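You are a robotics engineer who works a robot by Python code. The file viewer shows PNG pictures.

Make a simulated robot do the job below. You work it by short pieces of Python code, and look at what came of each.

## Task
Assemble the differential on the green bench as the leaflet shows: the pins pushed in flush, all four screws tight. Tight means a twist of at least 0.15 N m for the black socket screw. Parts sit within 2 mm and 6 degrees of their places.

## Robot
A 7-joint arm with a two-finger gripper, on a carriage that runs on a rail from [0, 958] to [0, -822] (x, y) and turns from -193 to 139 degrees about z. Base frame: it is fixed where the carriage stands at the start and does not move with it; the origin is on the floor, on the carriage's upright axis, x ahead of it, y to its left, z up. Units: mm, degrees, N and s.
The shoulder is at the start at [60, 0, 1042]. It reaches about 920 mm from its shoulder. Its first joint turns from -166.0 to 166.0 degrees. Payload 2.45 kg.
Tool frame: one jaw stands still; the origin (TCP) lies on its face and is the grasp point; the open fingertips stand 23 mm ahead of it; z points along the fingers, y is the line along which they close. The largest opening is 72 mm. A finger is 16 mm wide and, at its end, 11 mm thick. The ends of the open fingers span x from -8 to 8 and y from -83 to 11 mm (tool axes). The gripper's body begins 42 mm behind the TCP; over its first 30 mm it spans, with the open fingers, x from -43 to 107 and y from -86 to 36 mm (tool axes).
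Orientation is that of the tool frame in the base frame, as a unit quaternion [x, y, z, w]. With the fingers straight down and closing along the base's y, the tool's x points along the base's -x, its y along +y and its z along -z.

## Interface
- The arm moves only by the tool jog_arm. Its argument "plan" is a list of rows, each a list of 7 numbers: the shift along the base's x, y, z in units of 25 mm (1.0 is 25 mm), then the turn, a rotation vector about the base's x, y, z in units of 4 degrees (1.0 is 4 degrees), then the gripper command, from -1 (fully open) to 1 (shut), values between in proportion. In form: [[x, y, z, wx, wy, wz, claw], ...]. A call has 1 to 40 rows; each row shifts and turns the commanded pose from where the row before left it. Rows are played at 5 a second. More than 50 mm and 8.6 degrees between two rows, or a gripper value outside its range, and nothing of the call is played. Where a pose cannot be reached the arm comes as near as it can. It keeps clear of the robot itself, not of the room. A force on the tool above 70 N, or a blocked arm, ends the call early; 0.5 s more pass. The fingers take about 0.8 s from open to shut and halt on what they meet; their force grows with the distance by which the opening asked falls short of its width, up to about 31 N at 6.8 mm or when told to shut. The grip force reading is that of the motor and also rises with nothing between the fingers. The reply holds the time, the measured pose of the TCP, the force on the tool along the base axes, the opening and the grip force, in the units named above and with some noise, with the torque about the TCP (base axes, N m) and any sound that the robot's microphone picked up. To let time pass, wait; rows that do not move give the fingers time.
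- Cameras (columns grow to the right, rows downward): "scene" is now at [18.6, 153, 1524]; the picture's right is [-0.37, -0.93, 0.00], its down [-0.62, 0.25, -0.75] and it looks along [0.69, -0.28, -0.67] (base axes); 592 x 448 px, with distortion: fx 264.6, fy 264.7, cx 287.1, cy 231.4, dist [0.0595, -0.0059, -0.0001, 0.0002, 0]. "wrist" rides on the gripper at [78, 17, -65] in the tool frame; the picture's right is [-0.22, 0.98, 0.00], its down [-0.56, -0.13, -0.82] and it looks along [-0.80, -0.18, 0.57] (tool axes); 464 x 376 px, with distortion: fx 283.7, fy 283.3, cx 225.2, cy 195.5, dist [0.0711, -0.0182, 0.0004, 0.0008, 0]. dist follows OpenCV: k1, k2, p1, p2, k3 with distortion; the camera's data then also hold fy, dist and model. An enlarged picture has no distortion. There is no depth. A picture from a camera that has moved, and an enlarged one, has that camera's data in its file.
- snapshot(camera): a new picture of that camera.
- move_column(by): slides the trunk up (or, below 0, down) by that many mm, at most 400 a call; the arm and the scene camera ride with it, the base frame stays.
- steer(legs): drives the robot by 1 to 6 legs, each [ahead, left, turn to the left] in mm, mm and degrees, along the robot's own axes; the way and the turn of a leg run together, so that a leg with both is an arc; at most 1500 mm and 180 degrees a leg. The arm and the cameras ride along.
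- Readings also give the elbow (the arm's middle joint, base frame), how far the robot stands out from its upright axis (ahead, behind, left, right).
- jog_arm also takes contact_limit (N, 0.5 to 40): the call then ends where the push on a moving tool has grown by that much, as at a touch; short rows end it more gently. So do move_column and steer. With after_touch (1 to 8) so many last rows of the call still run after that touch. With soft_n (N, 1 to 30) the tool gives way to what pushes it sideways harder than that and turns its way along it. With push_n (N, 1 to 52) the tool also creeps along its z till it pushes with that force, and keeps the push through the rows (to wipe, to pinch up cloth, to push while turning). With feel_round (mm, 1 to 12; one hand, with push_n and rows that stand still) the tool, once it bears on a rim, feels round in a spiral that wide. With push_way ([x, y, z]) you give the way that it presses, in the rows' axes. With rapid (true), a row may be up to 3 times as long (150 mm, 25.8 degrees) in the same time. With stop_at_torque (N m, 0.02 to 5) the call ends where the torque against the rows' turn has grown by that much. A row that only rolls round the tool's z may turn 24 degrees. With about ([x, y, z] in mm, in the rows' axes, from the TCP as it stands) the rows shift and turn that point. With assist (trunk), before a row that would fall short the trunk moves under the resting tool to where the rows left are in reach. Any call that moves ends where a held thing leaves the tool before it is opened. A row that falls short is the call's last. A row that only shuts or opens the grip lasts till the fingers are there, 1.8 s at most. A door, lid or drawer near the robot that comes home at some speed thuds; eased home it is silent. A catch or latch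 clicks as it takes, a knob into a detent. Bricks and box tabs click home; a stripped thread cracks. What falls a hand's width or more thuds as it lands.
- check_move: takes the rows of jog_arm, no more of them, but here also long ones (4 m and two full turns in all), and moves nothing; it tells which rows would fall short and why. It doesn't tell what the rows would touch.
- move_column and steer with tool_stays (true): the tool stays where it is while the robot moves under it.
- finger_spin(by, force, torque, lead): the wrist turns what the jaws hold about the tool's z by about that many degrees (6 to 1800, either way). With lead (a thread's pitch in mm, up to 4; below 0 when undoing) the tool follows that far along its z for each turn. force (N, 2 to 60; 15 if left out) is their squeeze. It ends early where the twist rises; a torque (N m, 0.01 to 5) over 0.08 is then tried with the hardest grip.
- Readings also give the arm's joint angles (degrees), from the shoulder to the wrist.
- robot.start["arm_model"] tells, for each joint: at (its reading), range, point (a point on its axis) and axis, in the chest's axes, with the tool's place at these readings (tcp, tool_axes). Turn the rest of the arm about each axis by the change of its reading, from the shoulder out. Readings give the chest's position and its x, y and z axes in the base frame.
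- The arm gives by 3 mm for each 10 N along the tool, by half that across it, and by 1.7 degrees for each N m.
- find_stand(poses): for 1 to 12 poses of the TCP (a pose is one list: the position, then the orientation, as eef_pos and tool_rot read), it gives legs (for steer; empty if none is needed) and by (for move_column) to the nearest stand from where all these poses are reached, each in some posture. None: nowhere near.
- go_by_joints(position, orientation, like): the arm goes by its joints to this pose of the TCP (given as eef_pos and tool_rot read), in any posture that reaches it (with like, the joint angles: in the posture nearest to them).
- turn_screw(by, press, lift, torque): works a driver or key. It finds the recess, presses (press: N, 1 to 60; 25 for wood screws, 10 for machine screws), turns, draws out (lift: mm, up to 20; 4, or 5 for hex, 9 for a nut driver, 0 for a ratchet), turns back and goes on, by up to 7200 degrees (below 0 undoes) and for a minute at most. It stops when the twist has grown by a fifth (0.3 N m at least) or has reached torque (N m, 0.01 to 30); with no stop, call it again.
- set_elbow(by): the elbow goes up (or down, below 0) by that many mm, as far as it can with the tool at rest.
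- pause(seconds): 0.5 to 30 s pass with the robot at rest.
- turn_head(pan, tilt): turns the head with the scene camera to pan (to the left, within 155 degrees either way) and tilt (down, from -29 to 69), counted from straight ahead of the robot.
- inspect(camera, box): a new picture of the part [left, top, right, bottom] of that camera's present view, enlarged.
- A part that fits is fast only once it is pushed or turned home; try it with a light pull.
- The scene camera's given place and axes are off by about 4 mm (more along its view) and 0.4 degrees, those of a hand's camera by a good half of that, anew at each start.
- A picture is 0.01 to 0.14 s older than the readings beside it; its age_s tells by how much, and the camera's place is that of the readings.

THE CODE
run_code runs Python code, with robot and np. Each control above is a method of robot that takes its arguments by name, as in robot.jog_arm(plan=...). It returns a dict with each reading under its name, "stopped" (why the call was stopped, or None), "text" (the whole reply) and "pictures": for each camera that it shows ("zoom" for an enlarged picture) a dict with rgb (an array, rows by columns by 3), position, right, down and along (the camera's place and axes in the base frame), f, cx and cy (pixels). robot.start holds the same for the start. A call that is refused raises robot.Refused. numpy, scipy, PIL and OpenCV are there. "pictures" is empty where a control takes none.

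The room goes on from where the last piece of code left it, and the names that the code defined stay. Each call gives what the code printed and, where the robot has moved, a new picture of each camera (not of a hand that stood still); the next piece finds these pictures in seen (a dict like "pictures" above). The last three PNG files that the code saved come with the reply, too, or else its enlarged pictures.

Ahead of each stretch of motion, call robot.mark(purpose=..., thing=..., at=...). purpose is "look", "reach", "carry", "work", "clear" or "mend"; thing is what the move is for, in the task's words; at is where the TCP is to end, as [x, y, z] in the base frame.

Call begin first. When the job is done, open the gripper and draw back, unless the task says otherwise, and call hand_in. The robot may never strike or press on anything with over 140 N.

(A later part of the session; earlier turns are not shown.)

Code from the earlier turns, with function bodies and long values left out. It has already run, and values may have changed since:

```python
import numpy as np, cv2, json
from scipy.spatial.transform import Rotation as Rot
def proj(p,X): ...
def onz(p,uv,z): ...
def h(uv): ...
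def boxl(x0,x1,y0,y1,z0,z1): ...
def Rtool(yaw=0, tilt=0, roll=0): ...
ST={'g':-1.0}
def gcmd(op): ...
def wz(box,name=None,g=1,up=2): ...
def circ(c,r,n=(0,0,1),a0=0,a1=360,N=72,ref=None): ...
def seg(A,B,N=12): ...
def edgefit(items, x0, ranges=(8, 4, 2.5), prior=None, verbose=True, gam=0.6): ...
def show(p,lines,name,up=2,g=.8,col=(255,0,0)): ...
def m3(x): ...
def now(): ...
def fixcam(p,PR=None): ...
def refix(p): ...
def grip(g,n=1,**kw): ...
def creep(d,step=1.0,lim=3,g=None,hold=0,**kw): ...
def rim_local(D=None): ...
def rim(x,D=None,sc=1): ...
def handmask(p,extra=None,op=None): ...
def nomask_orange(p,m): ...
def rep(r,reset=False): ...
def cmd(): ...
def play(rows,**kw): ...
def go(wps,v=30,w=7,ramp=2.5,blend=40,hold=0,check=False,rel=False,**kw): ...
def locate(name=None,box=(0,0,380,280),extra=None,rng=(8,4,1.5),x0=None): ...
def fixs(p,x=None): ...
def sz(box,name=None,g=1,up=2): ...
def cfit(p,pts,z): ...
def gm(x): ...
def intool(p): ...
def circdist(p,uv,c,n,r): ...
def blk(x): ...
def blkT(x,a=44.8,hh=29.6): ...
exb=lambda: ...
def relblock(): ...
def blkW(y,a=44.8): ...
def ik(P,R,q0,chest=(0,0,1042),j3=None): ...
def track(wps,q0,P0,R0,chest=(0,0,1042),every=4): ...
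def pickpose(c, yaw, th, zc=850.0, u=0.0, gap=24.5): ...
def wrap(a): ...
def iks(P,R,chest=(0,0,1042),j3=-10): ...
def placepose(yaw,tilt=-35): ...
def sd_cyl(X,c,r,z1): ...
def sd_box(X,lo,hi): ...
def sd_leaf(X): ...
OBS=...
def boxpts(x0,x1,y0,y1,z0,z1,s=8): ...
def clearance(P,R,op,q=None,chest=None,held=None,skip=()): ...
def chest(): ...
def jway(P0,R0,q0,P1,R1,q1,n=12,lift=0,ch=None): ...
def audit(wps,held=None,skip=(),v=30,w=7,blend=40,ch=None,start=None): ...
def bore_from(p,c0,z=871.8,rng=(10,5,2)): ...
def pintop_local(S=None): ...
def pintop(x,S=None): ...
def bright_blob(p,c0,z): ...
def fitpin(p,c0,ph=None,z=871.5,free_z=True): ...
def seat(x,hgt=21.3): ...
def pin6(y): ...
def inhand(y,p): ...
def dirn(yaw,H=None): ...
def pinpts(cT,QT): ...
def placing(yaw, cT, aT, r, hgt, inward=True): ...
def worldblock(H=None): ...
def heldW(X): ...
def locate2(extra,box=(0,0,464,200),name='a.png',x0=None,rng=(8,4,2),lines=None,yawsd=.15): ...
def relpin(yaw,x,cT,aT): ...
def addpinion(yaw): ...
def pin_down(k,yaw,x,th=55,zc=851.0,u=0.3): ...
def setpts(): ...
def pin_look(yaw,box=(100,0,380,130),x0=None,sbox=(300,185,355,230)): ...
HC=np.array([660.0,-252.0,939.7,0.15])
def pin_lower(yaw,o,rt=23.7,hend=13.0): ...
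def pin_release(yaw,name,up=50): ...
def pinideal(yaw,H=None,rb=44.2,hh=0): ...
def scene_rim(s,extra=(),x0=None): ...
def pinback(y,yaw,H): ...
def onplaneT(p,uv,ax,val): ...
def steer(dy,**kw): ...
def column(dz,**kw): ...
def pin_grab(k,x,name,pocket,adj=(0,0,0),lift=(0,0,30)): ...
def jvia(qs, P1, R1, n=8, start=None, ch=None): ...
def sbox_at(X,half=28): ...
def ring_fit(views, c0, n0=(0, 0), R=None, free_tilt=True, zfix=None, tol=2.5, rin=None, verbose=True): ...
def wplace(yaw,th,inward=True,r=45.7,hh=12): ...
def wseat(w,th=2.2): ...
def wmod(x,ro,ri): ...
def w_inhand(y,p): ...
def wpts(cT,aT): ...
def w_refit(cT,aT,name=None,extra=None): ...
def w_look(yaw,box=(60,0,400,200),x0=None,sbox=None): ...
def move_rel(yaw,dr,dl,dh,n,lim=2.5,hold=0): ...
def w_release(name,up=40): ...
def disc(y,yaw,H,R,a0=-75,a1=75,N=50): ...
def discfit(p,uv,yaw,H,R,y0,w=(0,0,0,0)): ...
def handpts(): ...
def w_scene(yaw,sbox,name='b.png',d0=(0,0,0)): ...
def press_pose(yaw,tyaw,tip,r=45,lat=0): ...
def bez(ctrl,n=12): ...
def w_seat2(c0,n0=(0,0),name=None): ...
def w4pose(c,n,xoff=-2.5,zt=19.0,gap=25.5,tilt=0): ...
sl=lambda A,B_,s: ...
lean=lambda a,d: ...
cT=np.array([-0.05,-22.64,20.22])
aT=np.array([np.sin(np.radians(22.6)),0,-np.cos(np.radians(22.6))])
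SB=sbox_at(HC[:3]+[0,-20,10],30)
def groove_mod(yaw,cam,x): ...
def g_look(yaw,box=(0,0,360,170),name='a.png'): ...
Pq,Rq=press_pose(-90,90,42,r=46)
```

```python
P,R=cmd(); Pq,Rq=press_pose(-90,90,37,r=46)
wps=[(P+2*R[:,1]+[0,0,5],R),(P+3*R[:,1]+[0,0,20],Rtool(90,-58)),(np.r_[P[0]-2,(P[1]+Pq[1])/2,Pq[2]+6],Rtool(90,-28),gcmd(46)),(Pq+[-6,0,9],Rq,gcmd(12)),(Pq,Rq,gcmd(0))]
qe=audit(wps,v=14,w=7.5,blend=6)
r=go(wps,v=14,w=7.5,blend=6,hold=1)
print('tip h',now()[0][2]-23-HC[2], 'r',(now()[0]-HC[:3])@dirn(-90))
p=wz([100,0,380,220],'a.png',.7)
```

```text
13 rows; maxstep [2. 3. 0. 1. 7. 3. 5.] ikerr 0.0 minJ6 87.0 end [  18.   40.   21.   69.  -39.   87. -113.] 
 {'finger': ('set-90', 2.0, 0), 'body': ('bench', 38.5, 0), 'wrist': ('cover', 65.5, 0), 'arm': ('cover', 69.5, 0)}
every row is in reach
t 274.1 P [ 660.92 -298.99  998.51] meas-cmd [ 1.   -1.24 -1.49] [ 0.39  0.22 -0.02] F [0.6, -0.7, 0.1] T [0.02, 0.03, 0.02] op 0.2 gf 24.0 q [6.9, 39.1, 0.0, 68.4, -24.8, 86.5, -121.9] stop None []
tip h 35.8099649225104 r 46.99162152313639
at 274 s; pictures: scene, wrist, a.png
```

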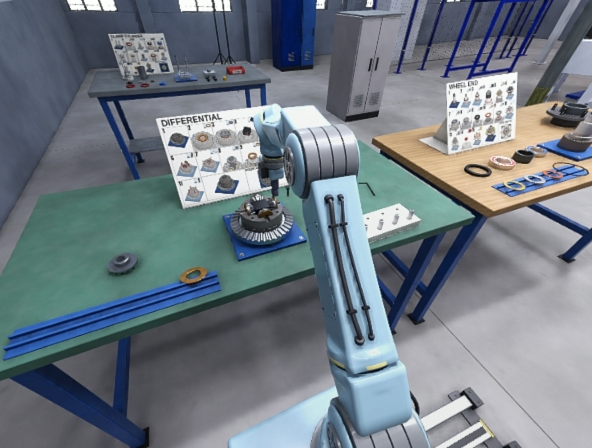

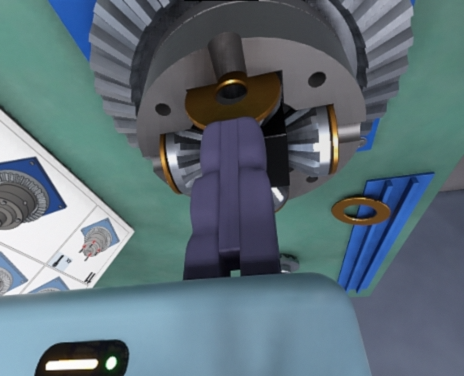

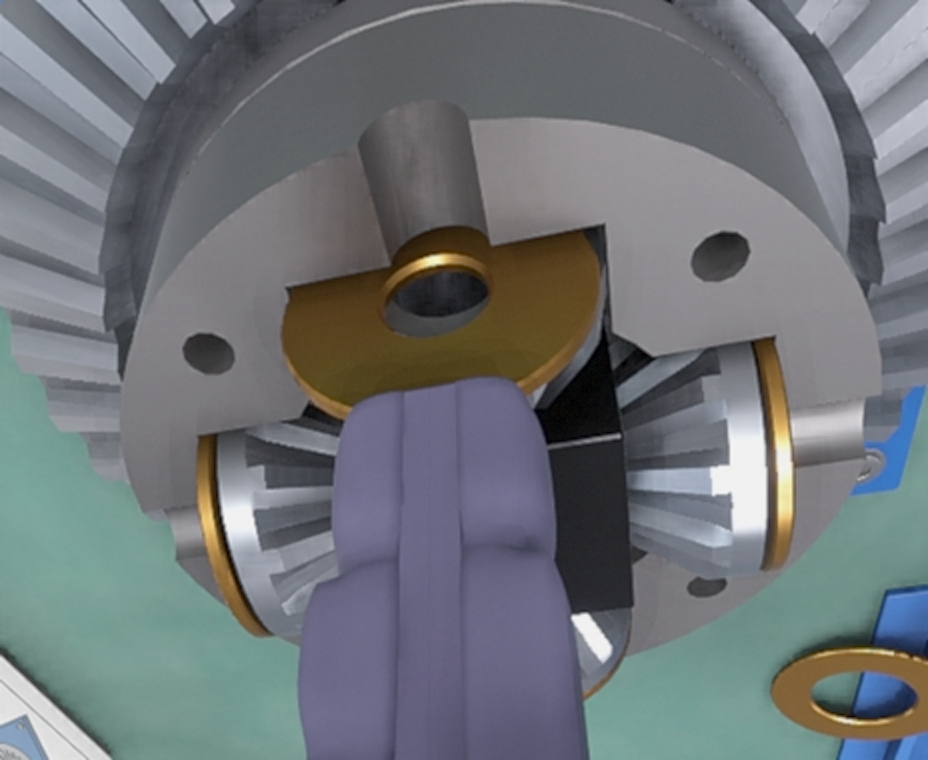

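```python
robot.mark(purpose='work',thing='small washer',at=press_pose(-90,90,22.3)[0].round().tolist())
r=play(move_rel(-90,0,0,-6,2)+move_rel(-90,0.3,0,-8,5)+move_rel(-90,0,0,-2,3),contact_limit=12)
print('tip h',now()[0][2]-23-HC[2], 'r',(now()[0]-HC[:3])@dirn(-90))
p=wz([100,0,380,220],'a.png',.7); s=sz(SB,'b.png',.7); s2=sz([335,190,430,255],'c.png',.9)
```

```text
t 276.5 P [ 659.32 -300.4   984.8 ] meas-cmd [-1.18 -2.39  1.65] [ 0.35  0.02 -0.03] F [0.7, 0.0, 4.0] T [0.01, 0.01, -0.01] op 0.2 gf 24.8 q [7.1, 39.3, 0.2, 70.5, -23.8, 83.5, -120.8] stop None []
tip h 22.09949266562785 r 48.396187552821885
at 276 s; pictures: scene, wrist, a.png, b.png, c.png
```

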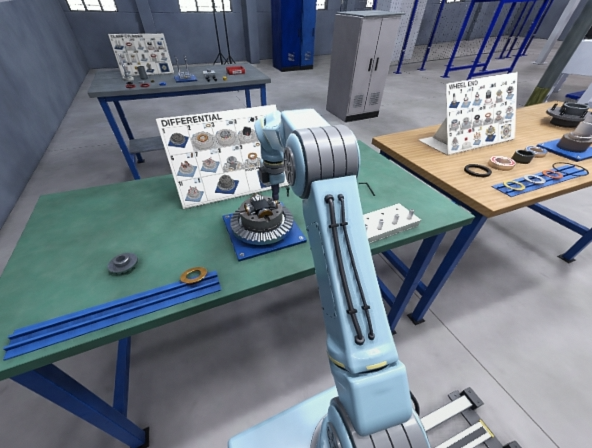

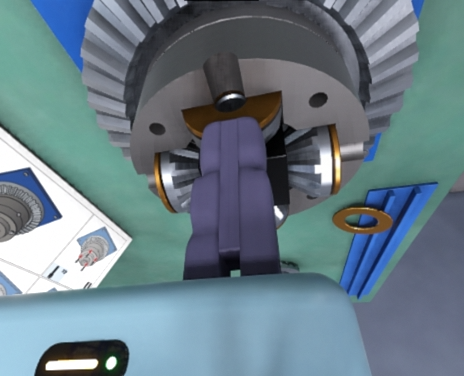

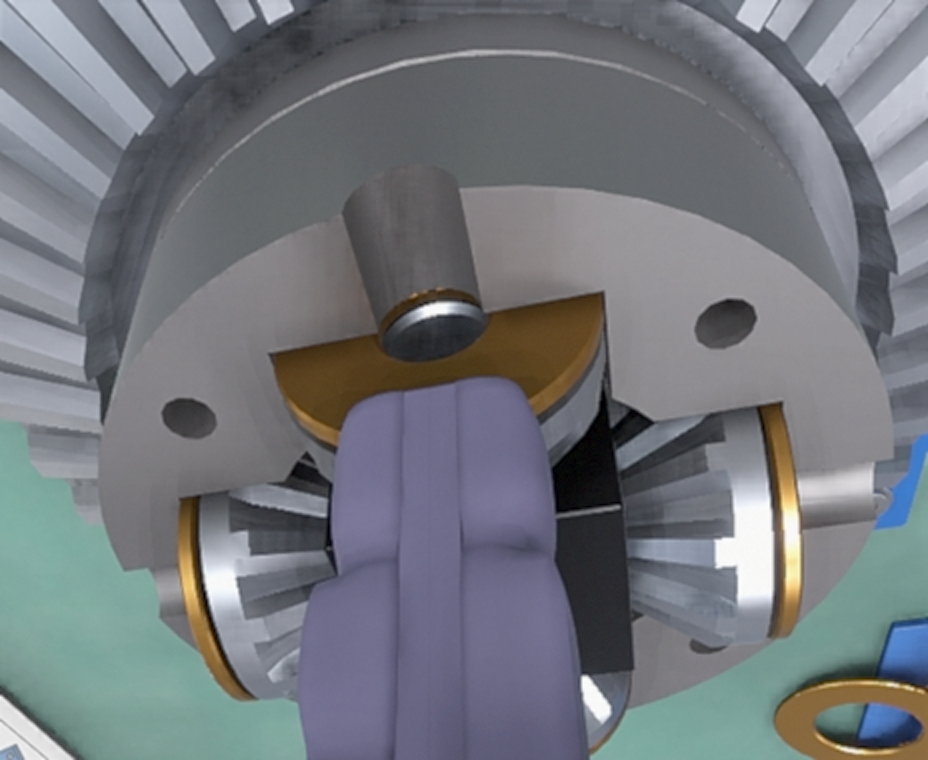

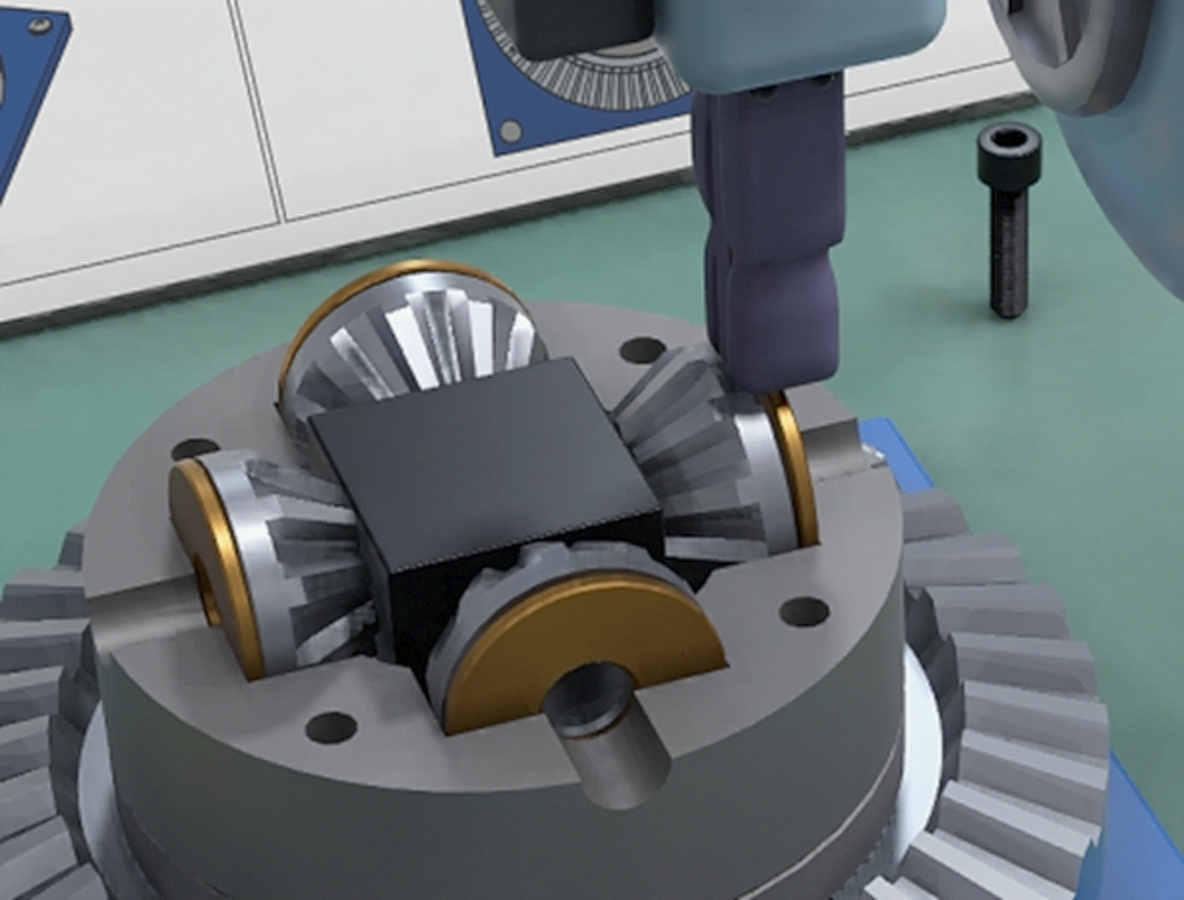

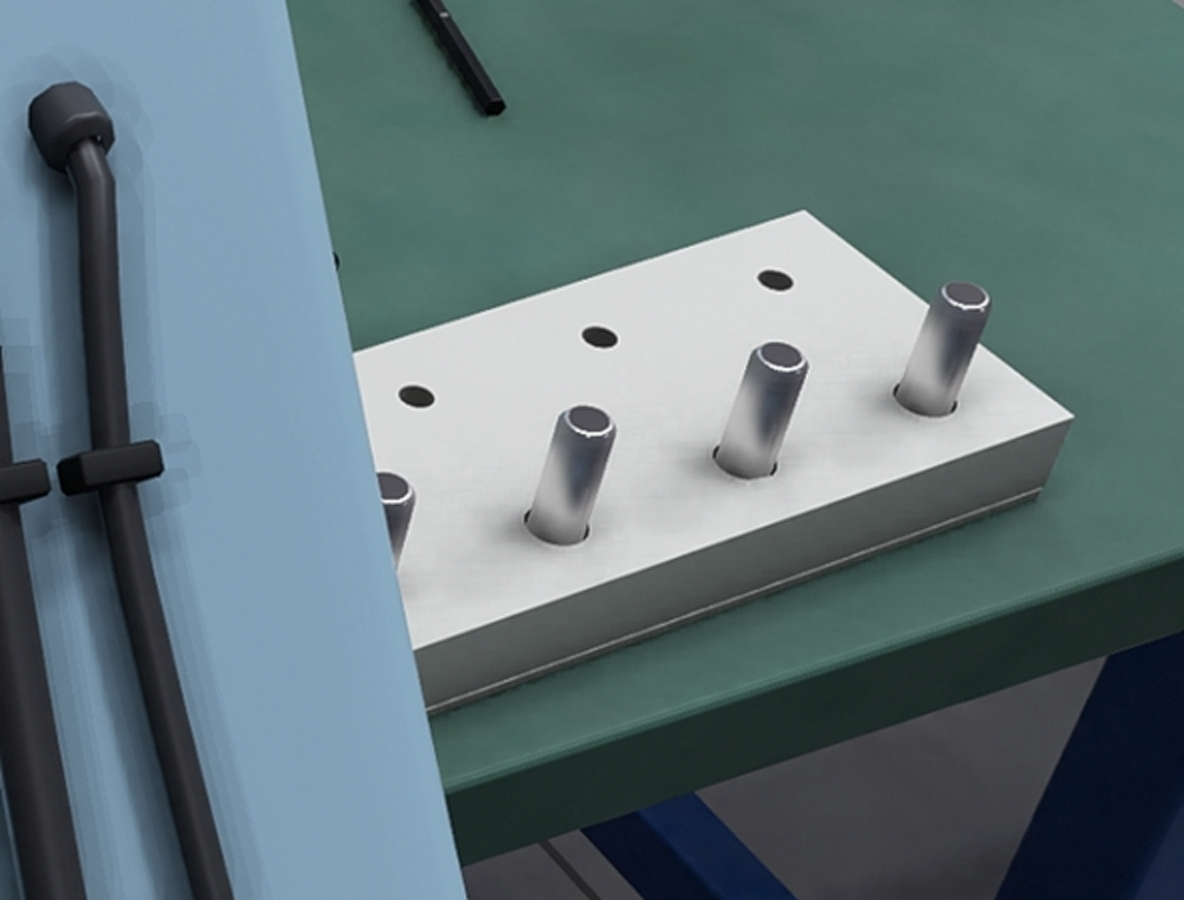

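```python
print('holder corners top',[onz(s2,h(u),876).round(1) for u in ((805,210),(1074,416),(415,650))])
print('bottom',onz(s2,h((1037,497)),850).round(1),onz(s2,h((430,715)),850).round(1),'edge',onz(s2,h((1183,548)),850).round(1),onz(s2,h((450,793)),850).round(1))
for zt in (874,876,878):
    print(zt,onz(s2,h((1074,416)),zt).round(1))
base=[(557,524),(745,458),(925,396)]; top=[(588,420),(781,356),(965,295),(387,487)]
for b,t in zip(base,top):
    B_=onz(s2,h(b),876); 
    zs=np.linspace(890,930,81); e=[np.linalg.norm(onz(s2,h(t),z)[:2]-B_[:2]) for z in zs]; k=np.argmin(e); print(B_.round(1),zs[k],round(e[k],2))
print(onz(s2,h(top[3]),910))
# block offset
xr=scene_rim(s,handpts()); 
def blk(x): 
    Q=Rot.from_euler('z',x[2],degrees=True).as_matrix(); c=xr[:3]+[x[0],x[1],14.7]; k=22.2
    C=[np.array(a)@Q.T+c for a in([k,k,0],[-k,k,0],[-k,-k,0],[k,-k,0])]
    return [seg(C[0]*.9+C[1]*.1,C[0]*.1+C[1]*.9,20),seg(C[1]*.97+C[2]*.03,C[1]*.65+C[2]*.35,8),seg(C[1]*.15+C[2]*.85,C[1]*.03+C[2]*.97,5),seg(C[2]*.9+C[3]*.1,C[2]*.1+C[3]*.9,20),seg(C[3]*.9+C[0]*.1,C[3]*.1+C[0]*.9,20)]
xb=edgefit([(s,blk)],[0,1,0],(6,3,1.5)); show(s,rim(xr)+blk(xb),'b.png',g=.7)
```

```text
holder corners top [array([ 582.3, -732.9,  876. ]), array([ 483.3, -737.8,  876. ]), array([ 473.2, -529.3,  876. ])]
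bottom [ 482.2 -735.4  850. ] [ 473.5 -540.   850. ] edge [ 452.1 -756.   850. ] [ 449.3 -528.9  850. ]
874 [ 485.  -740.1  874. ]
876 [ 483.3 -737.8  876. ]
878 [ 481.6 -735.5  878. ]
[ 498.4 -588.5  876. ] 909.5 0.16
[ 501.5 -648.4  876. ] 909.0 0.3
[ 504.3 -707.8  876. ] 909.0 0.21
[ 495.37 -528.65  910.  ]
fit [ 655.3  -252.2   943.7    -0.01] n 214 med 0.25
fit [-1.27  1.   -0.11] n 73 med 0.42
at 276 s; pictures: b.png
```

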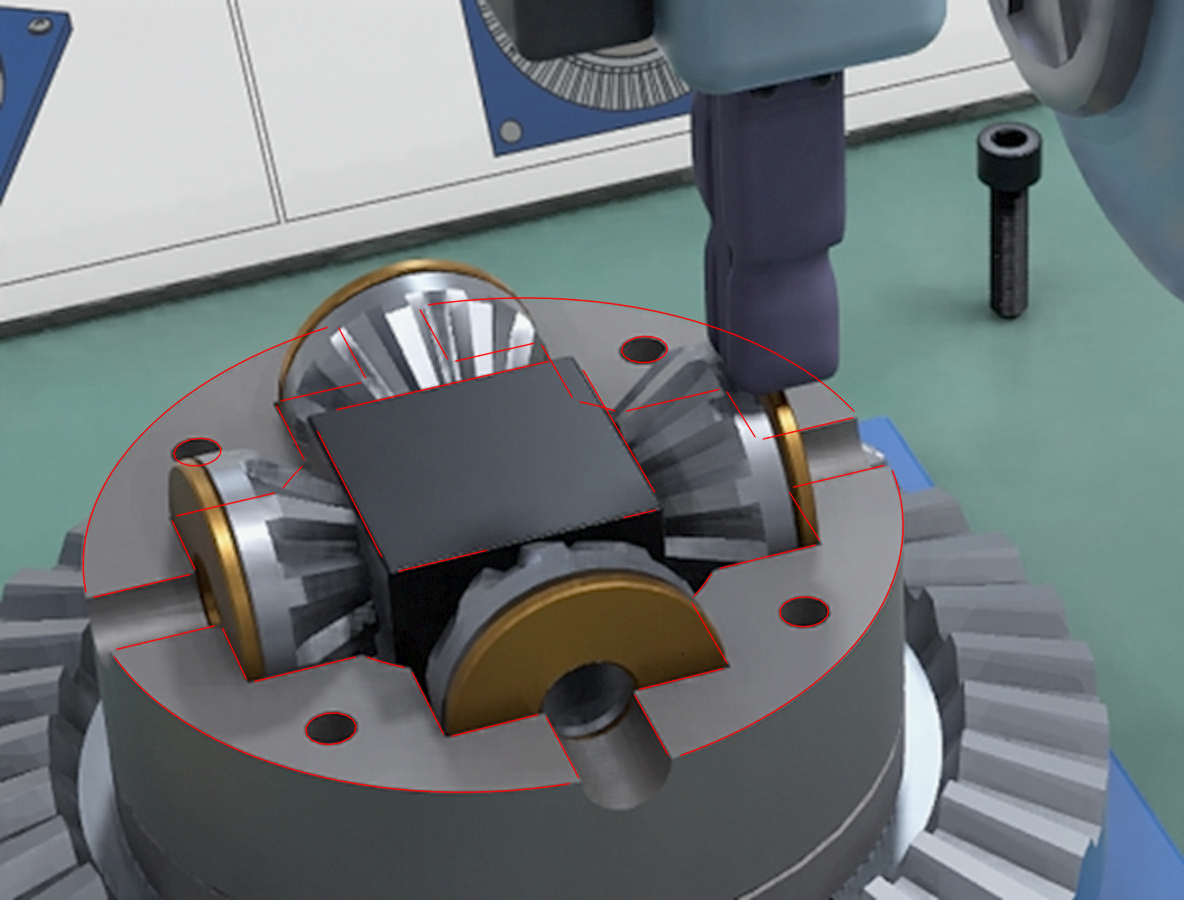

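```python
PINS=[np.array(a) for a in([495.6,-528.9,910.3],[498.4,-588.5,910.3],[501.5,-648.4,910.3],[504.3,-707.8,910.3])]
def pinpick(top,psi=180,th=90,xtop=5,zt=14,gap=10):
    R=Rtool(psi,th); return top-R@np.array([xtop,-gap,zt]),R
def pinplace(yaw,tT,aT,rtip,hgt,L=57.5):
    # tT: outer end centre in tool frame, aT: axis towards outer end
    d=dirn(yaw); th=np.degrees(np.arctan2(aT[0],-aT[2])); R=Rtool(yaw+HC[3]+180,-(90-th)); R=Rot.from_rotvec(np.cross(R@aT,d)).as_matrix()@R
    return HC[:3]+(rtip+L)*d+[0,0,hgt]-R@tT,R
def allik(P,R,ch,j3s=(0,)):
    out=[]; wc=P-181.6*R[:,2]-np.array(ch)-[60,0,0]
    for j3 in j3s:
        for j5 in(-120,0,120):
            for j6 in(-80,80):
                for j7 in(-120,0,120):
                    q,e=ik(P,R,[-np.degrees(np.arctan2(wc[1],wc[0])),50,j3,65,j5,j6,j7],ch,j3)
                    if e<.5:
                        q[4:]=wrap(q[4:])
                        if not any(abs(q-o).max()<3 for o in out): out.append(q)
    return [o.round(0).tolist() for o in out]
for cz in (952,1042):
    ch=np.array([0,-231,cz]); print('chest',cz)
    for i in (0,3):
        for psi in (180,160):
            print(' pin',i,psi,allik(*pinpick(PINS[i],psi),ch))
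    for yaw in (0,90,180,-90):
        print(' slot',yaw,allik(*pinplace(yaw,np.array([5,-7,14.]),np.array([1,0,0.]),50,0),ch))
```

```text
chest 952
 pin 0 180 [[52.0, 43.0, 0.0, 128.0, -20.0, -102.0, -142.0], [52.0, 43.0, 0.0, 128.0, 96.0, 102.0, -26.0]]
 pin 0 160 [[44.0, 42.0, 0.0, 137.0, 10.0, -108.0, -145.0], [44.0, 42.0, 0.0, 137.0, 122.0, 108.0, -34.0]]
 pin 3 180 [[63.0, 53.0, 0.0, 96.0, -39.0, -91.0, -125.0], [63.0, 53.0, -0.0, 96.0, 87.0, 91.0, 1.0]]
 pin 3 160 [[59.0, 49.0, 0.0, 108.0, -16.0, -86.0, -140.0], [59.0, 49.0, 0.0, 108.0, 114.0, 86.0, -10.0]]
 slot 0 [[2.0, 63.0, -0.0, 29.0, -145.0, -108.0, 32.0], [2.0, 63.0, 0.0, 29.0, -35.0, 108.0, 143.0]]
 slot 90 [[-8.0, 42.0, -0.0, 71.0, -158.0, -79.0, -60.0], [-7.0, 42.0, 0.0, 71.0, -23.0, 79.0, 75.0]]
 slot 180 [[2.0, 26.0, -0.0, 100.0, -163.0, -62.0, -165.0], [2.0, 26.0, 0.0, 100.0, -17.0, 62.0, -19.0]]
 slot -90 [[12.0, 41.0, 0.0, 73.0, -158.0, -78.0, 100.0], [12.0, 41.0, 0.0, 73.0, -22.0, 78.0, -124.0]]
chest 1042
 pin 0 180 [[52.0, 57.0, 0.0, 125.0, -16.0, -111.0, -146.0], [52.0, 57.0, 0.0, 125.0, 92.0, 111.0, -37.0]]
 pin 0 160 [[44.0, 57.0, 0.0, 133.0, 18.0, -122.0, -142.0], [44.0, 57.0, 0.0, 133.0, 113.0, 122.0, -46.0]]
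 pin 3 180 [[63.0, 64.0, 0.0, 92.0, -36.0, -95.0, -130.0], [63.0, 64.0, -0.0, 92.0, 86.0, 95.0, -7.0]]
 pin 3 160 [[59.0, 60.0, 0.0, 105.0, -11.0, -94.0, -143.0], [59.0, 60.0, 0.0, 105.0, 112.0, 94.0, -19.0]]
 slot 0 [[2.0, 64.0, -0.0, 42.0, -154.0, -88.0, 23.0], [2.0, 64.0, 0.0, 42.0, -26.0, 88.0, 152.0]]
 slot 90 [[-8.0, 47.0, -0.0, 78.0, -162.0, -65.0, -65.0], [-7.0, 47.0, 0.0, 78.0, -18.0, 65.0, 80.0]]
 slot 180 [[2.0, 34.0, -0.0, 106.0, -168.0, -47.0, -170.0], [2.0, 34.0, 0.0, 106.0, -12.0, 47.0, -14.0]]
 slot -90 [[12.0, 46.0, 0.0, 79.0, -163.0, -64.0, 95.0], [12.0, 46.0, 0.0, 79.0, -17.0, 63.0, -119.0]]
at 276 s; pictures: none, as the robot has not moved
```

```python
def sdbox(X,lo,hi):
    lo=np.array(lo,float);hi=np.array(hi,float); q=abs(X-(lo+hi)/2)-(hi-lo)/2; return np.linalg.norm(np.maximum(q,0),axis=1)+np.minimum(q.max(1),0)
def sdcyl(X,c,r,z0,z1):
    q=np.c_[np.linalg.norm(X[:,:2]-c[:2],axis=1)-r,abs(X[:,2]-(z0+z1)/2)-(z1-z0)/2]; return np.linalg.norm(np.maximum(q,0),axis=1)+np.minimum(q.max(1),0)
print(OBS['bench'](np.array([[300,-500,850.],[440,-500,850],[500,-500,860]])))
OBS['bench']=lambda X:sdbox(X,[449,-850,800],[1150,700,850])
OBS['holder']=lambda X:sdbox(X,[470,-738,850],[583,-494,877.5])
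for i,c in enumerate(PINS): OBS['p%d'%i]=lambda X,c=c:sdcyl(X,c,7,853,910.5)
ch=chest(); P0,R0=cmd(); q0=ST['r']['joint angles']
Pp,Rp=pinpick(PINS[0]); Ph=Pp+[-30,0,12]; Pa=P0+[0,-3,30]
QP=[52,43,0,128,96,102,-26]
w2=jway(Pa,R0,q0,Ph,Rp,QP,n=16,lift=45)
wps=[(Pa,R0,gcmd(10))]+[(P,R,gcmd(28)) for P,R in w2]
for P,R,g in wps[::2]: print(P.round(0),R[:,2].round(2))
qe=audit(wps,v=34,w=8,blend=20)
```

```text
[145.   5.  10.]
[ 660. -302. 1014.] [-0.  0. -1.]
[ 623. -311.  992.] [-0.1   0.29 -0.95]
[ 592. -318.  984.] [-0.09  0.56 -0.82]
[ 571. -328.  984.] [ 0.04  0.77 -0.64]
[ 557. -347.  987.] [ 0.25  0.87 -0.43]
[ 545. -381.  984.] [ 0.5   0.83 -0.24]
[ 529. -427.  972.] [ 0.75  0.65 -0.09]
[ 499. -483.  950.] [ 0.93  0.36 -0.01]
[ 452. -539.  917.] [ 1. -0. -0.]
35 rows; maxstep [2. 1. 0. 2. 4. 3. 3.] ikerr 0.0 minJ6 84.0 end [ 56.  41.   0. 132.  92. 104. -26.] 
 {'finger': ('set-90', 5.3, 0), 'body': ('s2', 12.7, 23), 'wrist': ('p0', 44.4, 25), 'arm': ('p0', 55.4, 23)}
every row is in reach
at 276 s; pictures: scene, wrist
```

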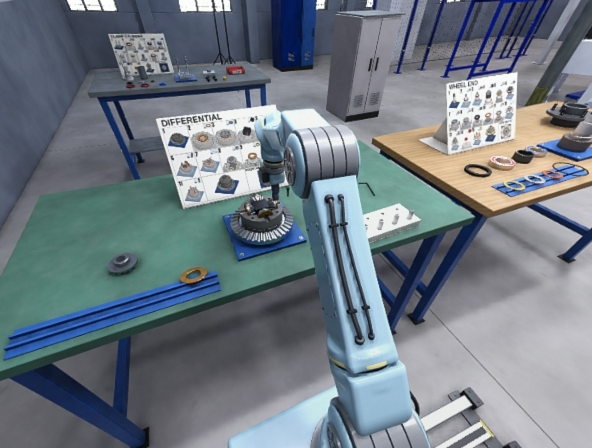

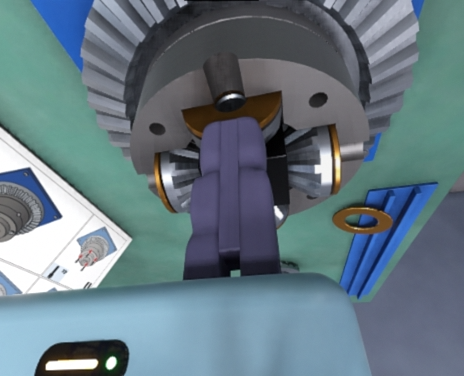

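```python
B=bez([Pa,Pa+[-70,-50,40],Ph+[-10,30,150],Ph],16)
wps=[(Pa,R0,gcmd(10))]+[(b,R,gcmd(28)) for b,(P,R) in zip(B,w2)]
qe=audit(wps,v=34,w=8,blend=20)
```

```text
35 rows; maxstep [2. 1. 0. 3. 6. 5. 4.] ikerr 0.0 minJ6 84.0 end [ 56.  41.   0. 132.  92. 104. -26.] 
 {'finger': ('set-90', 5.3, 0), 'body': ('bench', 52.4, 34), 'wrist': ('bench', 94.1, 34), 'arm': ('p1', 119.1, 21)}
every row is in reach
at 276 s; pictures: scene, wrist
```

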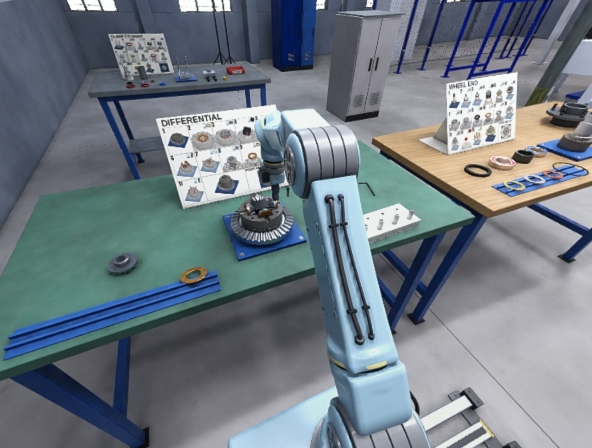

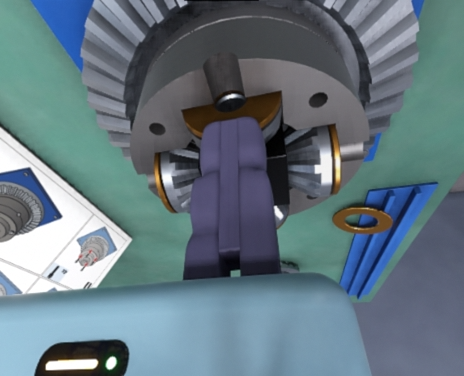

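```python
robot.mark(purpose='reach',thing='pin',at=Pp.round().tolist())
r=go(wps,v=40,w=8.4,blend=20,hold=1)
def pinmod(cam,top,a,lo=31,tipL=None,R=7.0):
    a=np.array(a,float); a/=np.linalg.norm(a); v=top-a*15-cam; v-=a*(v@a); D=np.linalg.norm(v); v/=D; t=np.cross(a,v); b=np.arcsin(R/D)
    L=[seg(top-a*3+R*(sg*t*np.cos(b)-v*np.sin(b)),top-a*lo+R*(sg*t*np.cos(b)-v*np.sin(b)),20) for sg in(1,-1)]
    L.append(circ(top,R-1.5,a,N=36))
    return L
p=wz([90,0,300,170]); show(p,pinmod(p['position'],PINS[0],[0,0,1]),'a.png',g=.8)
s=sz(SB,'b.png',.7)
```

```text
t 283.4 P [ 452.75 -538.74  916.92] meas-cmd [ 1.44  0.19 -0.48] [0.01 0.03 0.15] F [0.1, -0.5, -0.6] T [0.0, 0.05, -0.01] op 27.6 gf 0.0 q [23.0, 49.6, -41.5, 131.8, 79.5, 139.9, -29.0] stop None []
at 283 s; pictures: scene, wrist, a.png, b.png
```

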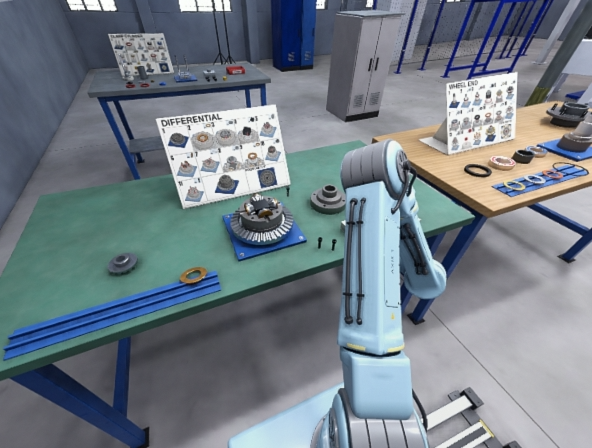

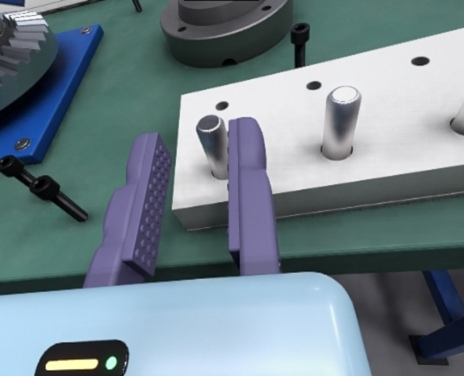

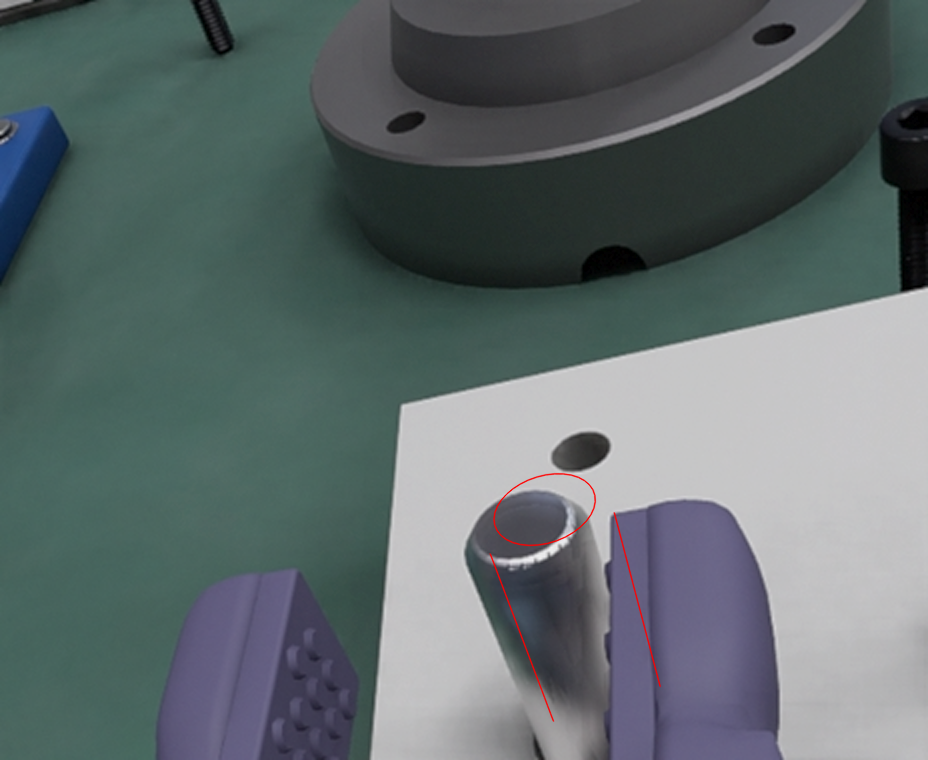

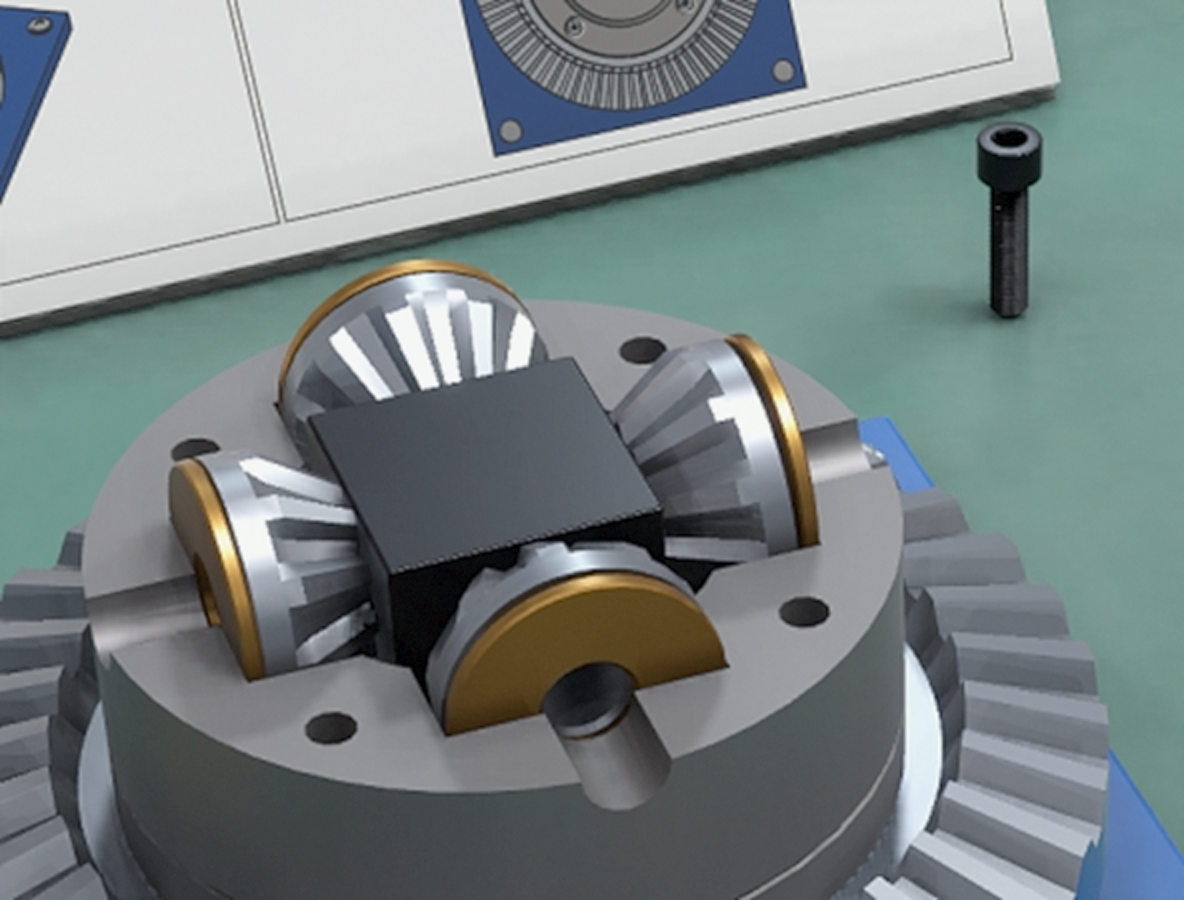

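```python
p=wz([170,40,450,230],'a.png',.8); PW1=p
p2=wz([0,130,120,230],'b.png',.6)
```

```text
at 283 s; pictures: a.png, b.png
```

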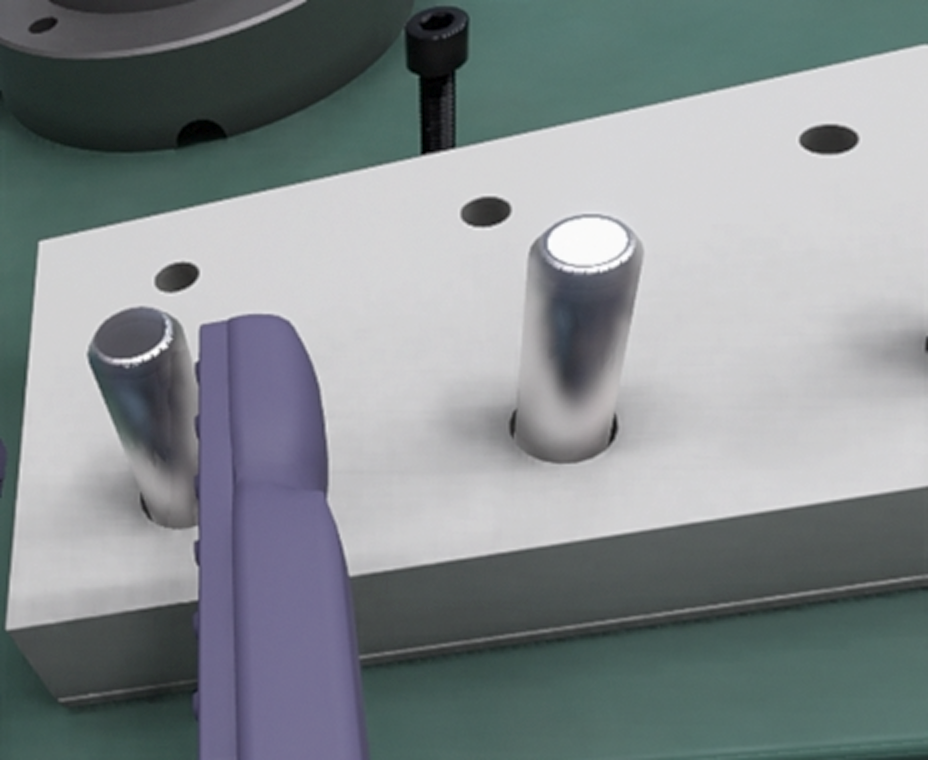

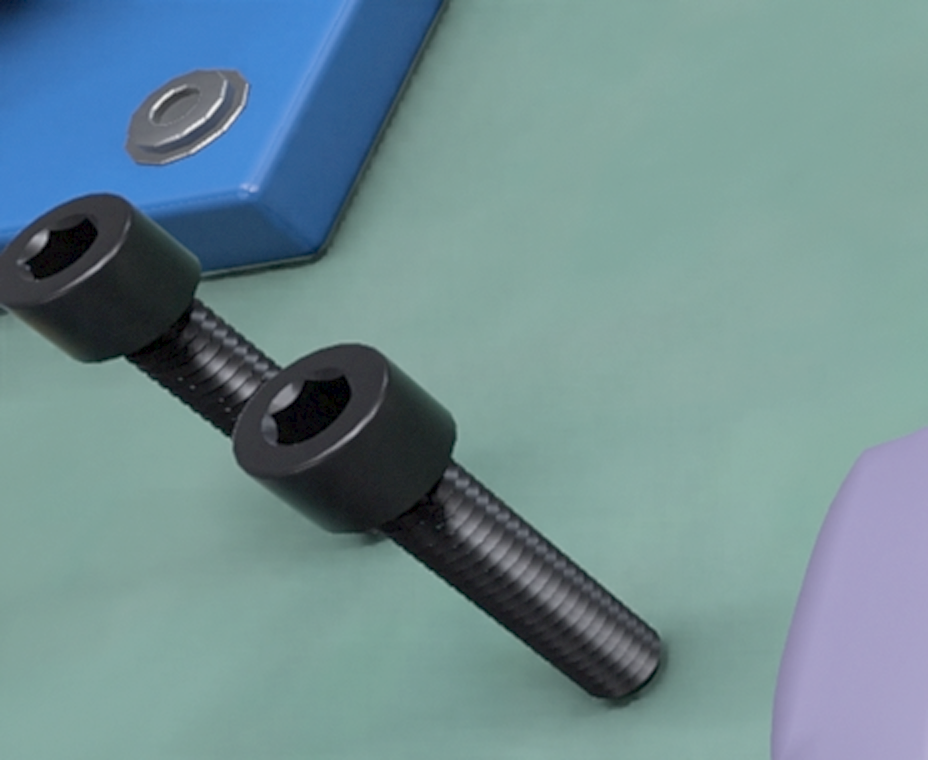

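```python
PS12=p2
for z in (876,877,878,879): 
    A=onz(p,h([(177,277),(486,212),(829,139)]),z); print(z,A.round(1).tolist(),np.linalg.norm(np.diff(A,axis=0),axis=1), onz(p,h((564,428)),z).round(1),onz(p,h((7,629)),z).round(1))
print('bottom corner',onz(p,h((62,707)),850).round(1))
for z in (908,909,910,911,912):
    A=onz(p,h([(132,334),(587,241)]),z); print(z,A.round(1).tolist(),np.linalg.norm(A[0]-A[1]).round(2),np.linalg.norm(onz(p,h((528,256)),z-1.5)-onz(p,h((644,246)),z-1.5)).round(2))
for z in (891,893,895): print(z,onz(p2,h([(62,247),(310,408)]),z).round(1).tolist())
print(onz(p2,h((628,668)),850).round(1))
```

```text
876 [[549.8, -524.3, 876.0], [552.6, -584.3, 876.0], [555.7, -644.7, 876.0]] [60.09 60.42] [ 496.  -586.8  876. ] [ 470.6 -498.   876. ]
877 [[548.4, -524.6, 877.0], [551.3, -584.1, 877.0], [554.3, -643.9, 877.0]] [59.59 59.92] [ 495.1 -586.5  877. ] [ 469.9 -498.5  877. ]
878 [[547.1, -524.8, 878.0], [549.9, -583.8, 878.0], [553.0, -643.2, 878.0]] [59.09 59.41] [ 494.2 -586.3  878. ] [ 469.2 -498.9  878. ]
879 [[545.8, -525.1, 879.0], [548.5, -583.6, 879.0], [551.6, -642.4, 879.0]] [58.58 58.91] [ 493.3 -586.   879. ] [ 468.5 -499.4  879. ]
bottom corner [ 470.1 -498.4  850. ]
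908 [[496.2, -525.9, 908.0], [499.3, -587.5, 908.0]] 61.6 14.3
909 [[495.0, -526.2, 909.0], [498.0, -587.1, 909.0]] 60.9 14.14
910 [[493.7, -526.6, 910.0], [496.8, -586.7, 910.0]] 60.2 13.98
911 [[492.5, -526.9, 911.0], [495.5, -586.3, 911.0]] 59.5 13.82
912 [[491.3, -527.2, 912.0], [494.3, -585.9, 912.0]] 58.8 13.66
891 [[510.5, -389.6, 891.0], [488.2, -423.4, 891.0]]
893 [[508.2, -392.8, 893.0], [486.3, -425.9, 893.0]]
895 [[505.9, -395.9, 895.0], [484.4, -428.4, 895.0]]
[ 489.4 -421.8  850. ]
at 283 s; pictures: none, as the robot has not moved
```

```python
PINS=[np.array([493.7,-526.6,910.0])+i*np.array([2.95,-59.93,0]) for i in range(4)]
for i,c in enumerate(PINS): OBS['p%d'%i]=lambda X,c=c:sdcyl(X,c,7,853,910.5)
Pp,Rp=pinpick(PINS[0],gap=8.6)
r=go([(Pp+[-12,-1.2,1],Rp),(Pp,Rp)],v=8,rel=True,blend=6,hold=1)
def pinfit(tT0,aT0=(1,0,0),name='a.png',lo=31,box=(150,100,280,220),rng=(10,5,2),sda=1.0):
    p=wz(box); q=intool(p); H,W=p['rgb'].shape[:2]; m=np.ones((H,W),np.uint8); op=p['op']
    for b in ((-8.3,8.3,-.6,15,-45,23.5),(-8.3,8.3,-op-15,-op+.6,-45,23.5)):
        cv2.fillConvexPoly(m,cv2.convexHull(proj(q,np.vstack(boxl(*b))).astype(np.int32)),0)
    q['mask']=cv2.erode(m,np.ones((5,5),np.uint8)); aT0=np.array(aT0,float)
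    ax=lambda x:(aT0+np.radians([0,x[3],x[4]]))/np.linalg.norm(aT0+np.radians([0,x[3],x[4]]))
    mod=lambda x:pinmod(q['position'],x[:3],ax(x),lo,R=7.0)[:2]+[circ(x[:3],PRF,ax(x),N=36)]
    x=edgefit([(q,mod)],np.r_[tT0,0,0],rng,prior=lambda x:np.r_[(x[:3]-tT0)*.5,x[3:]/sda]); show(q,mod(x),name,g=.8)
    return x[:3],ax(x)
PRF=5.0
P,R=now(); t_,a_=pinfit(R.T@(PINS[0]-P)); print(t_,a_)
```

```text
t 285.1 P [ 478.59 -536.74  905.58] meas-cmd [-0.22 -1.77  0.34] [-0.13  0.18  0.16] F [-0.6, -1.3, 0.0] T [0.0, -0.01, -0.02] op 27.6 gf 0.0 q [19.7, 52.4, -41.9, 129.3, 85.2, 138.6, -25.6] stop None []
fit [ 4.84 -9.59 16.38  3.51 -8.91] n 52 med 0.22
[ 4.84 -9.59 16.38] [ 0.99  0.06 -0.15]
at 285 s; pictures: scene, wrist, a.png
```

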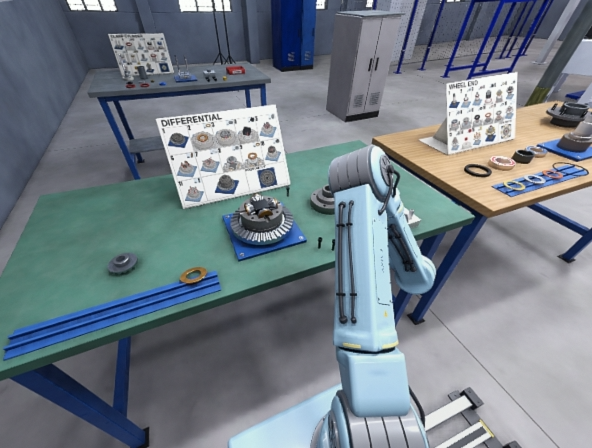

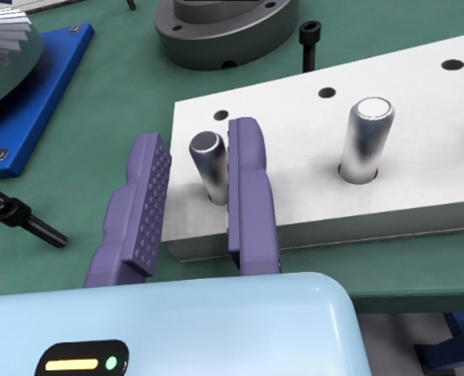

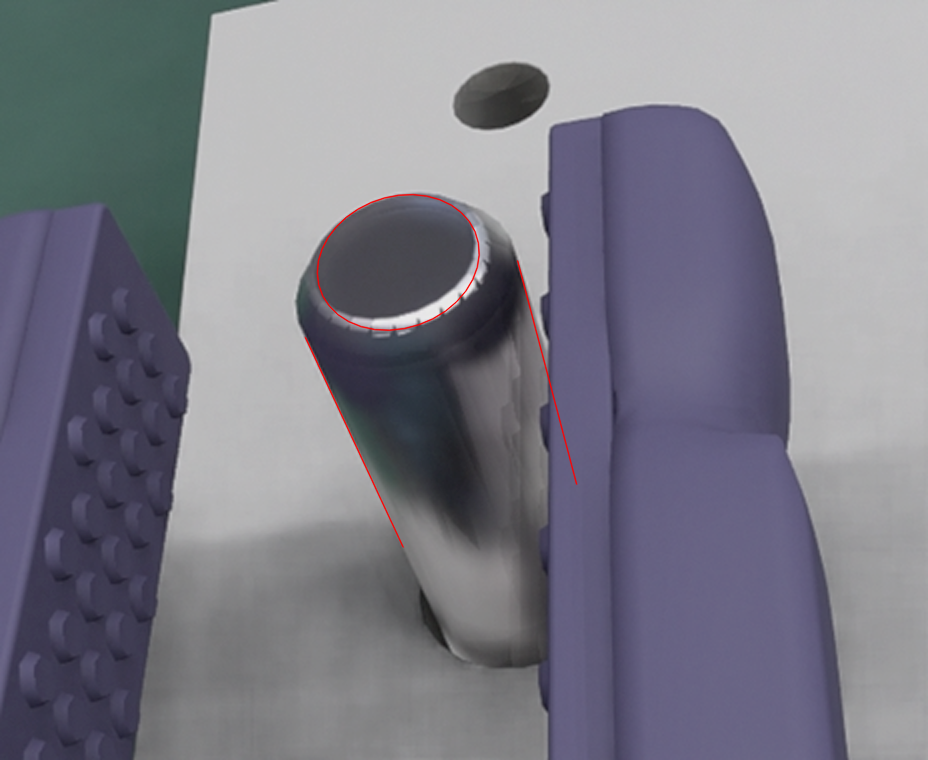

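```python
def pinmod(cam,top,a,lo=31,tipL=None,R=7.0):
    a=np.array(a,float); a/=np.linalg.norm(a); v=top-a*15-cam; v-=a*(v@a); D=np.linalg.norm(v); v/=D; t=np.cross(a,v); b=np.arcsin(R/D)
    return [seg(top-a*5+R*(sg*t*np.cos(b)-v*np.sin(b)),top-a*lo+R*(sg*t*np.cos(b)-v*np.sin(b)),20) for sg in(1,-1)]+[circ(top,5,a,N=36)]
t_,a_=pinfit(R.T@(PINS[0]-P),aT0=R.T@[0,0,1],sda=.02,name='b.png'); print(t_,a_)
dy=-t_[1]-7.3
r=play([[0,dy/25/3,0,0,0,0,gcmd(o)] for o in (24,21,18)]+[[0,0,0,0,0,0,g] for g in(gcmd(15),gcmd(11),1,1)])
tT,aT=pinfit(t_+[0,dy+.5,0],aT0=R.T@[0,0,1],sda=.05); print(tT,aT)
```

```text
fit [ 6.35 -8.63 14.19 -0.    0.  ] n 52 med 0.26
[ 6.35 -8.63 14.19] [ 1.  0. -0.]
t 286.9 P [ 478.2  -534.84  905.23] meas-cmd [-0.66 -0.73 -0.17] [ 0.    0.04 -0.15] F [-0.3, 0.8, 0.6] T [0.05, 0.03, -0.01] op 12.7 gf 30.9 q [19.4, 52.4, -41.9, 129.6, 85.8, 138.5, -25.6] stop None ['mean force: [-0.23, 0.85, 0.27]']
fit [ 7.42 -6.41 14.23 -0.01 -0.01] n 31 med 0.21
[ 7.42 -6.41 14.23] [ 1.  0. -0.]
at 287 s; pictures: scene, wrist, b.png, a.png
```

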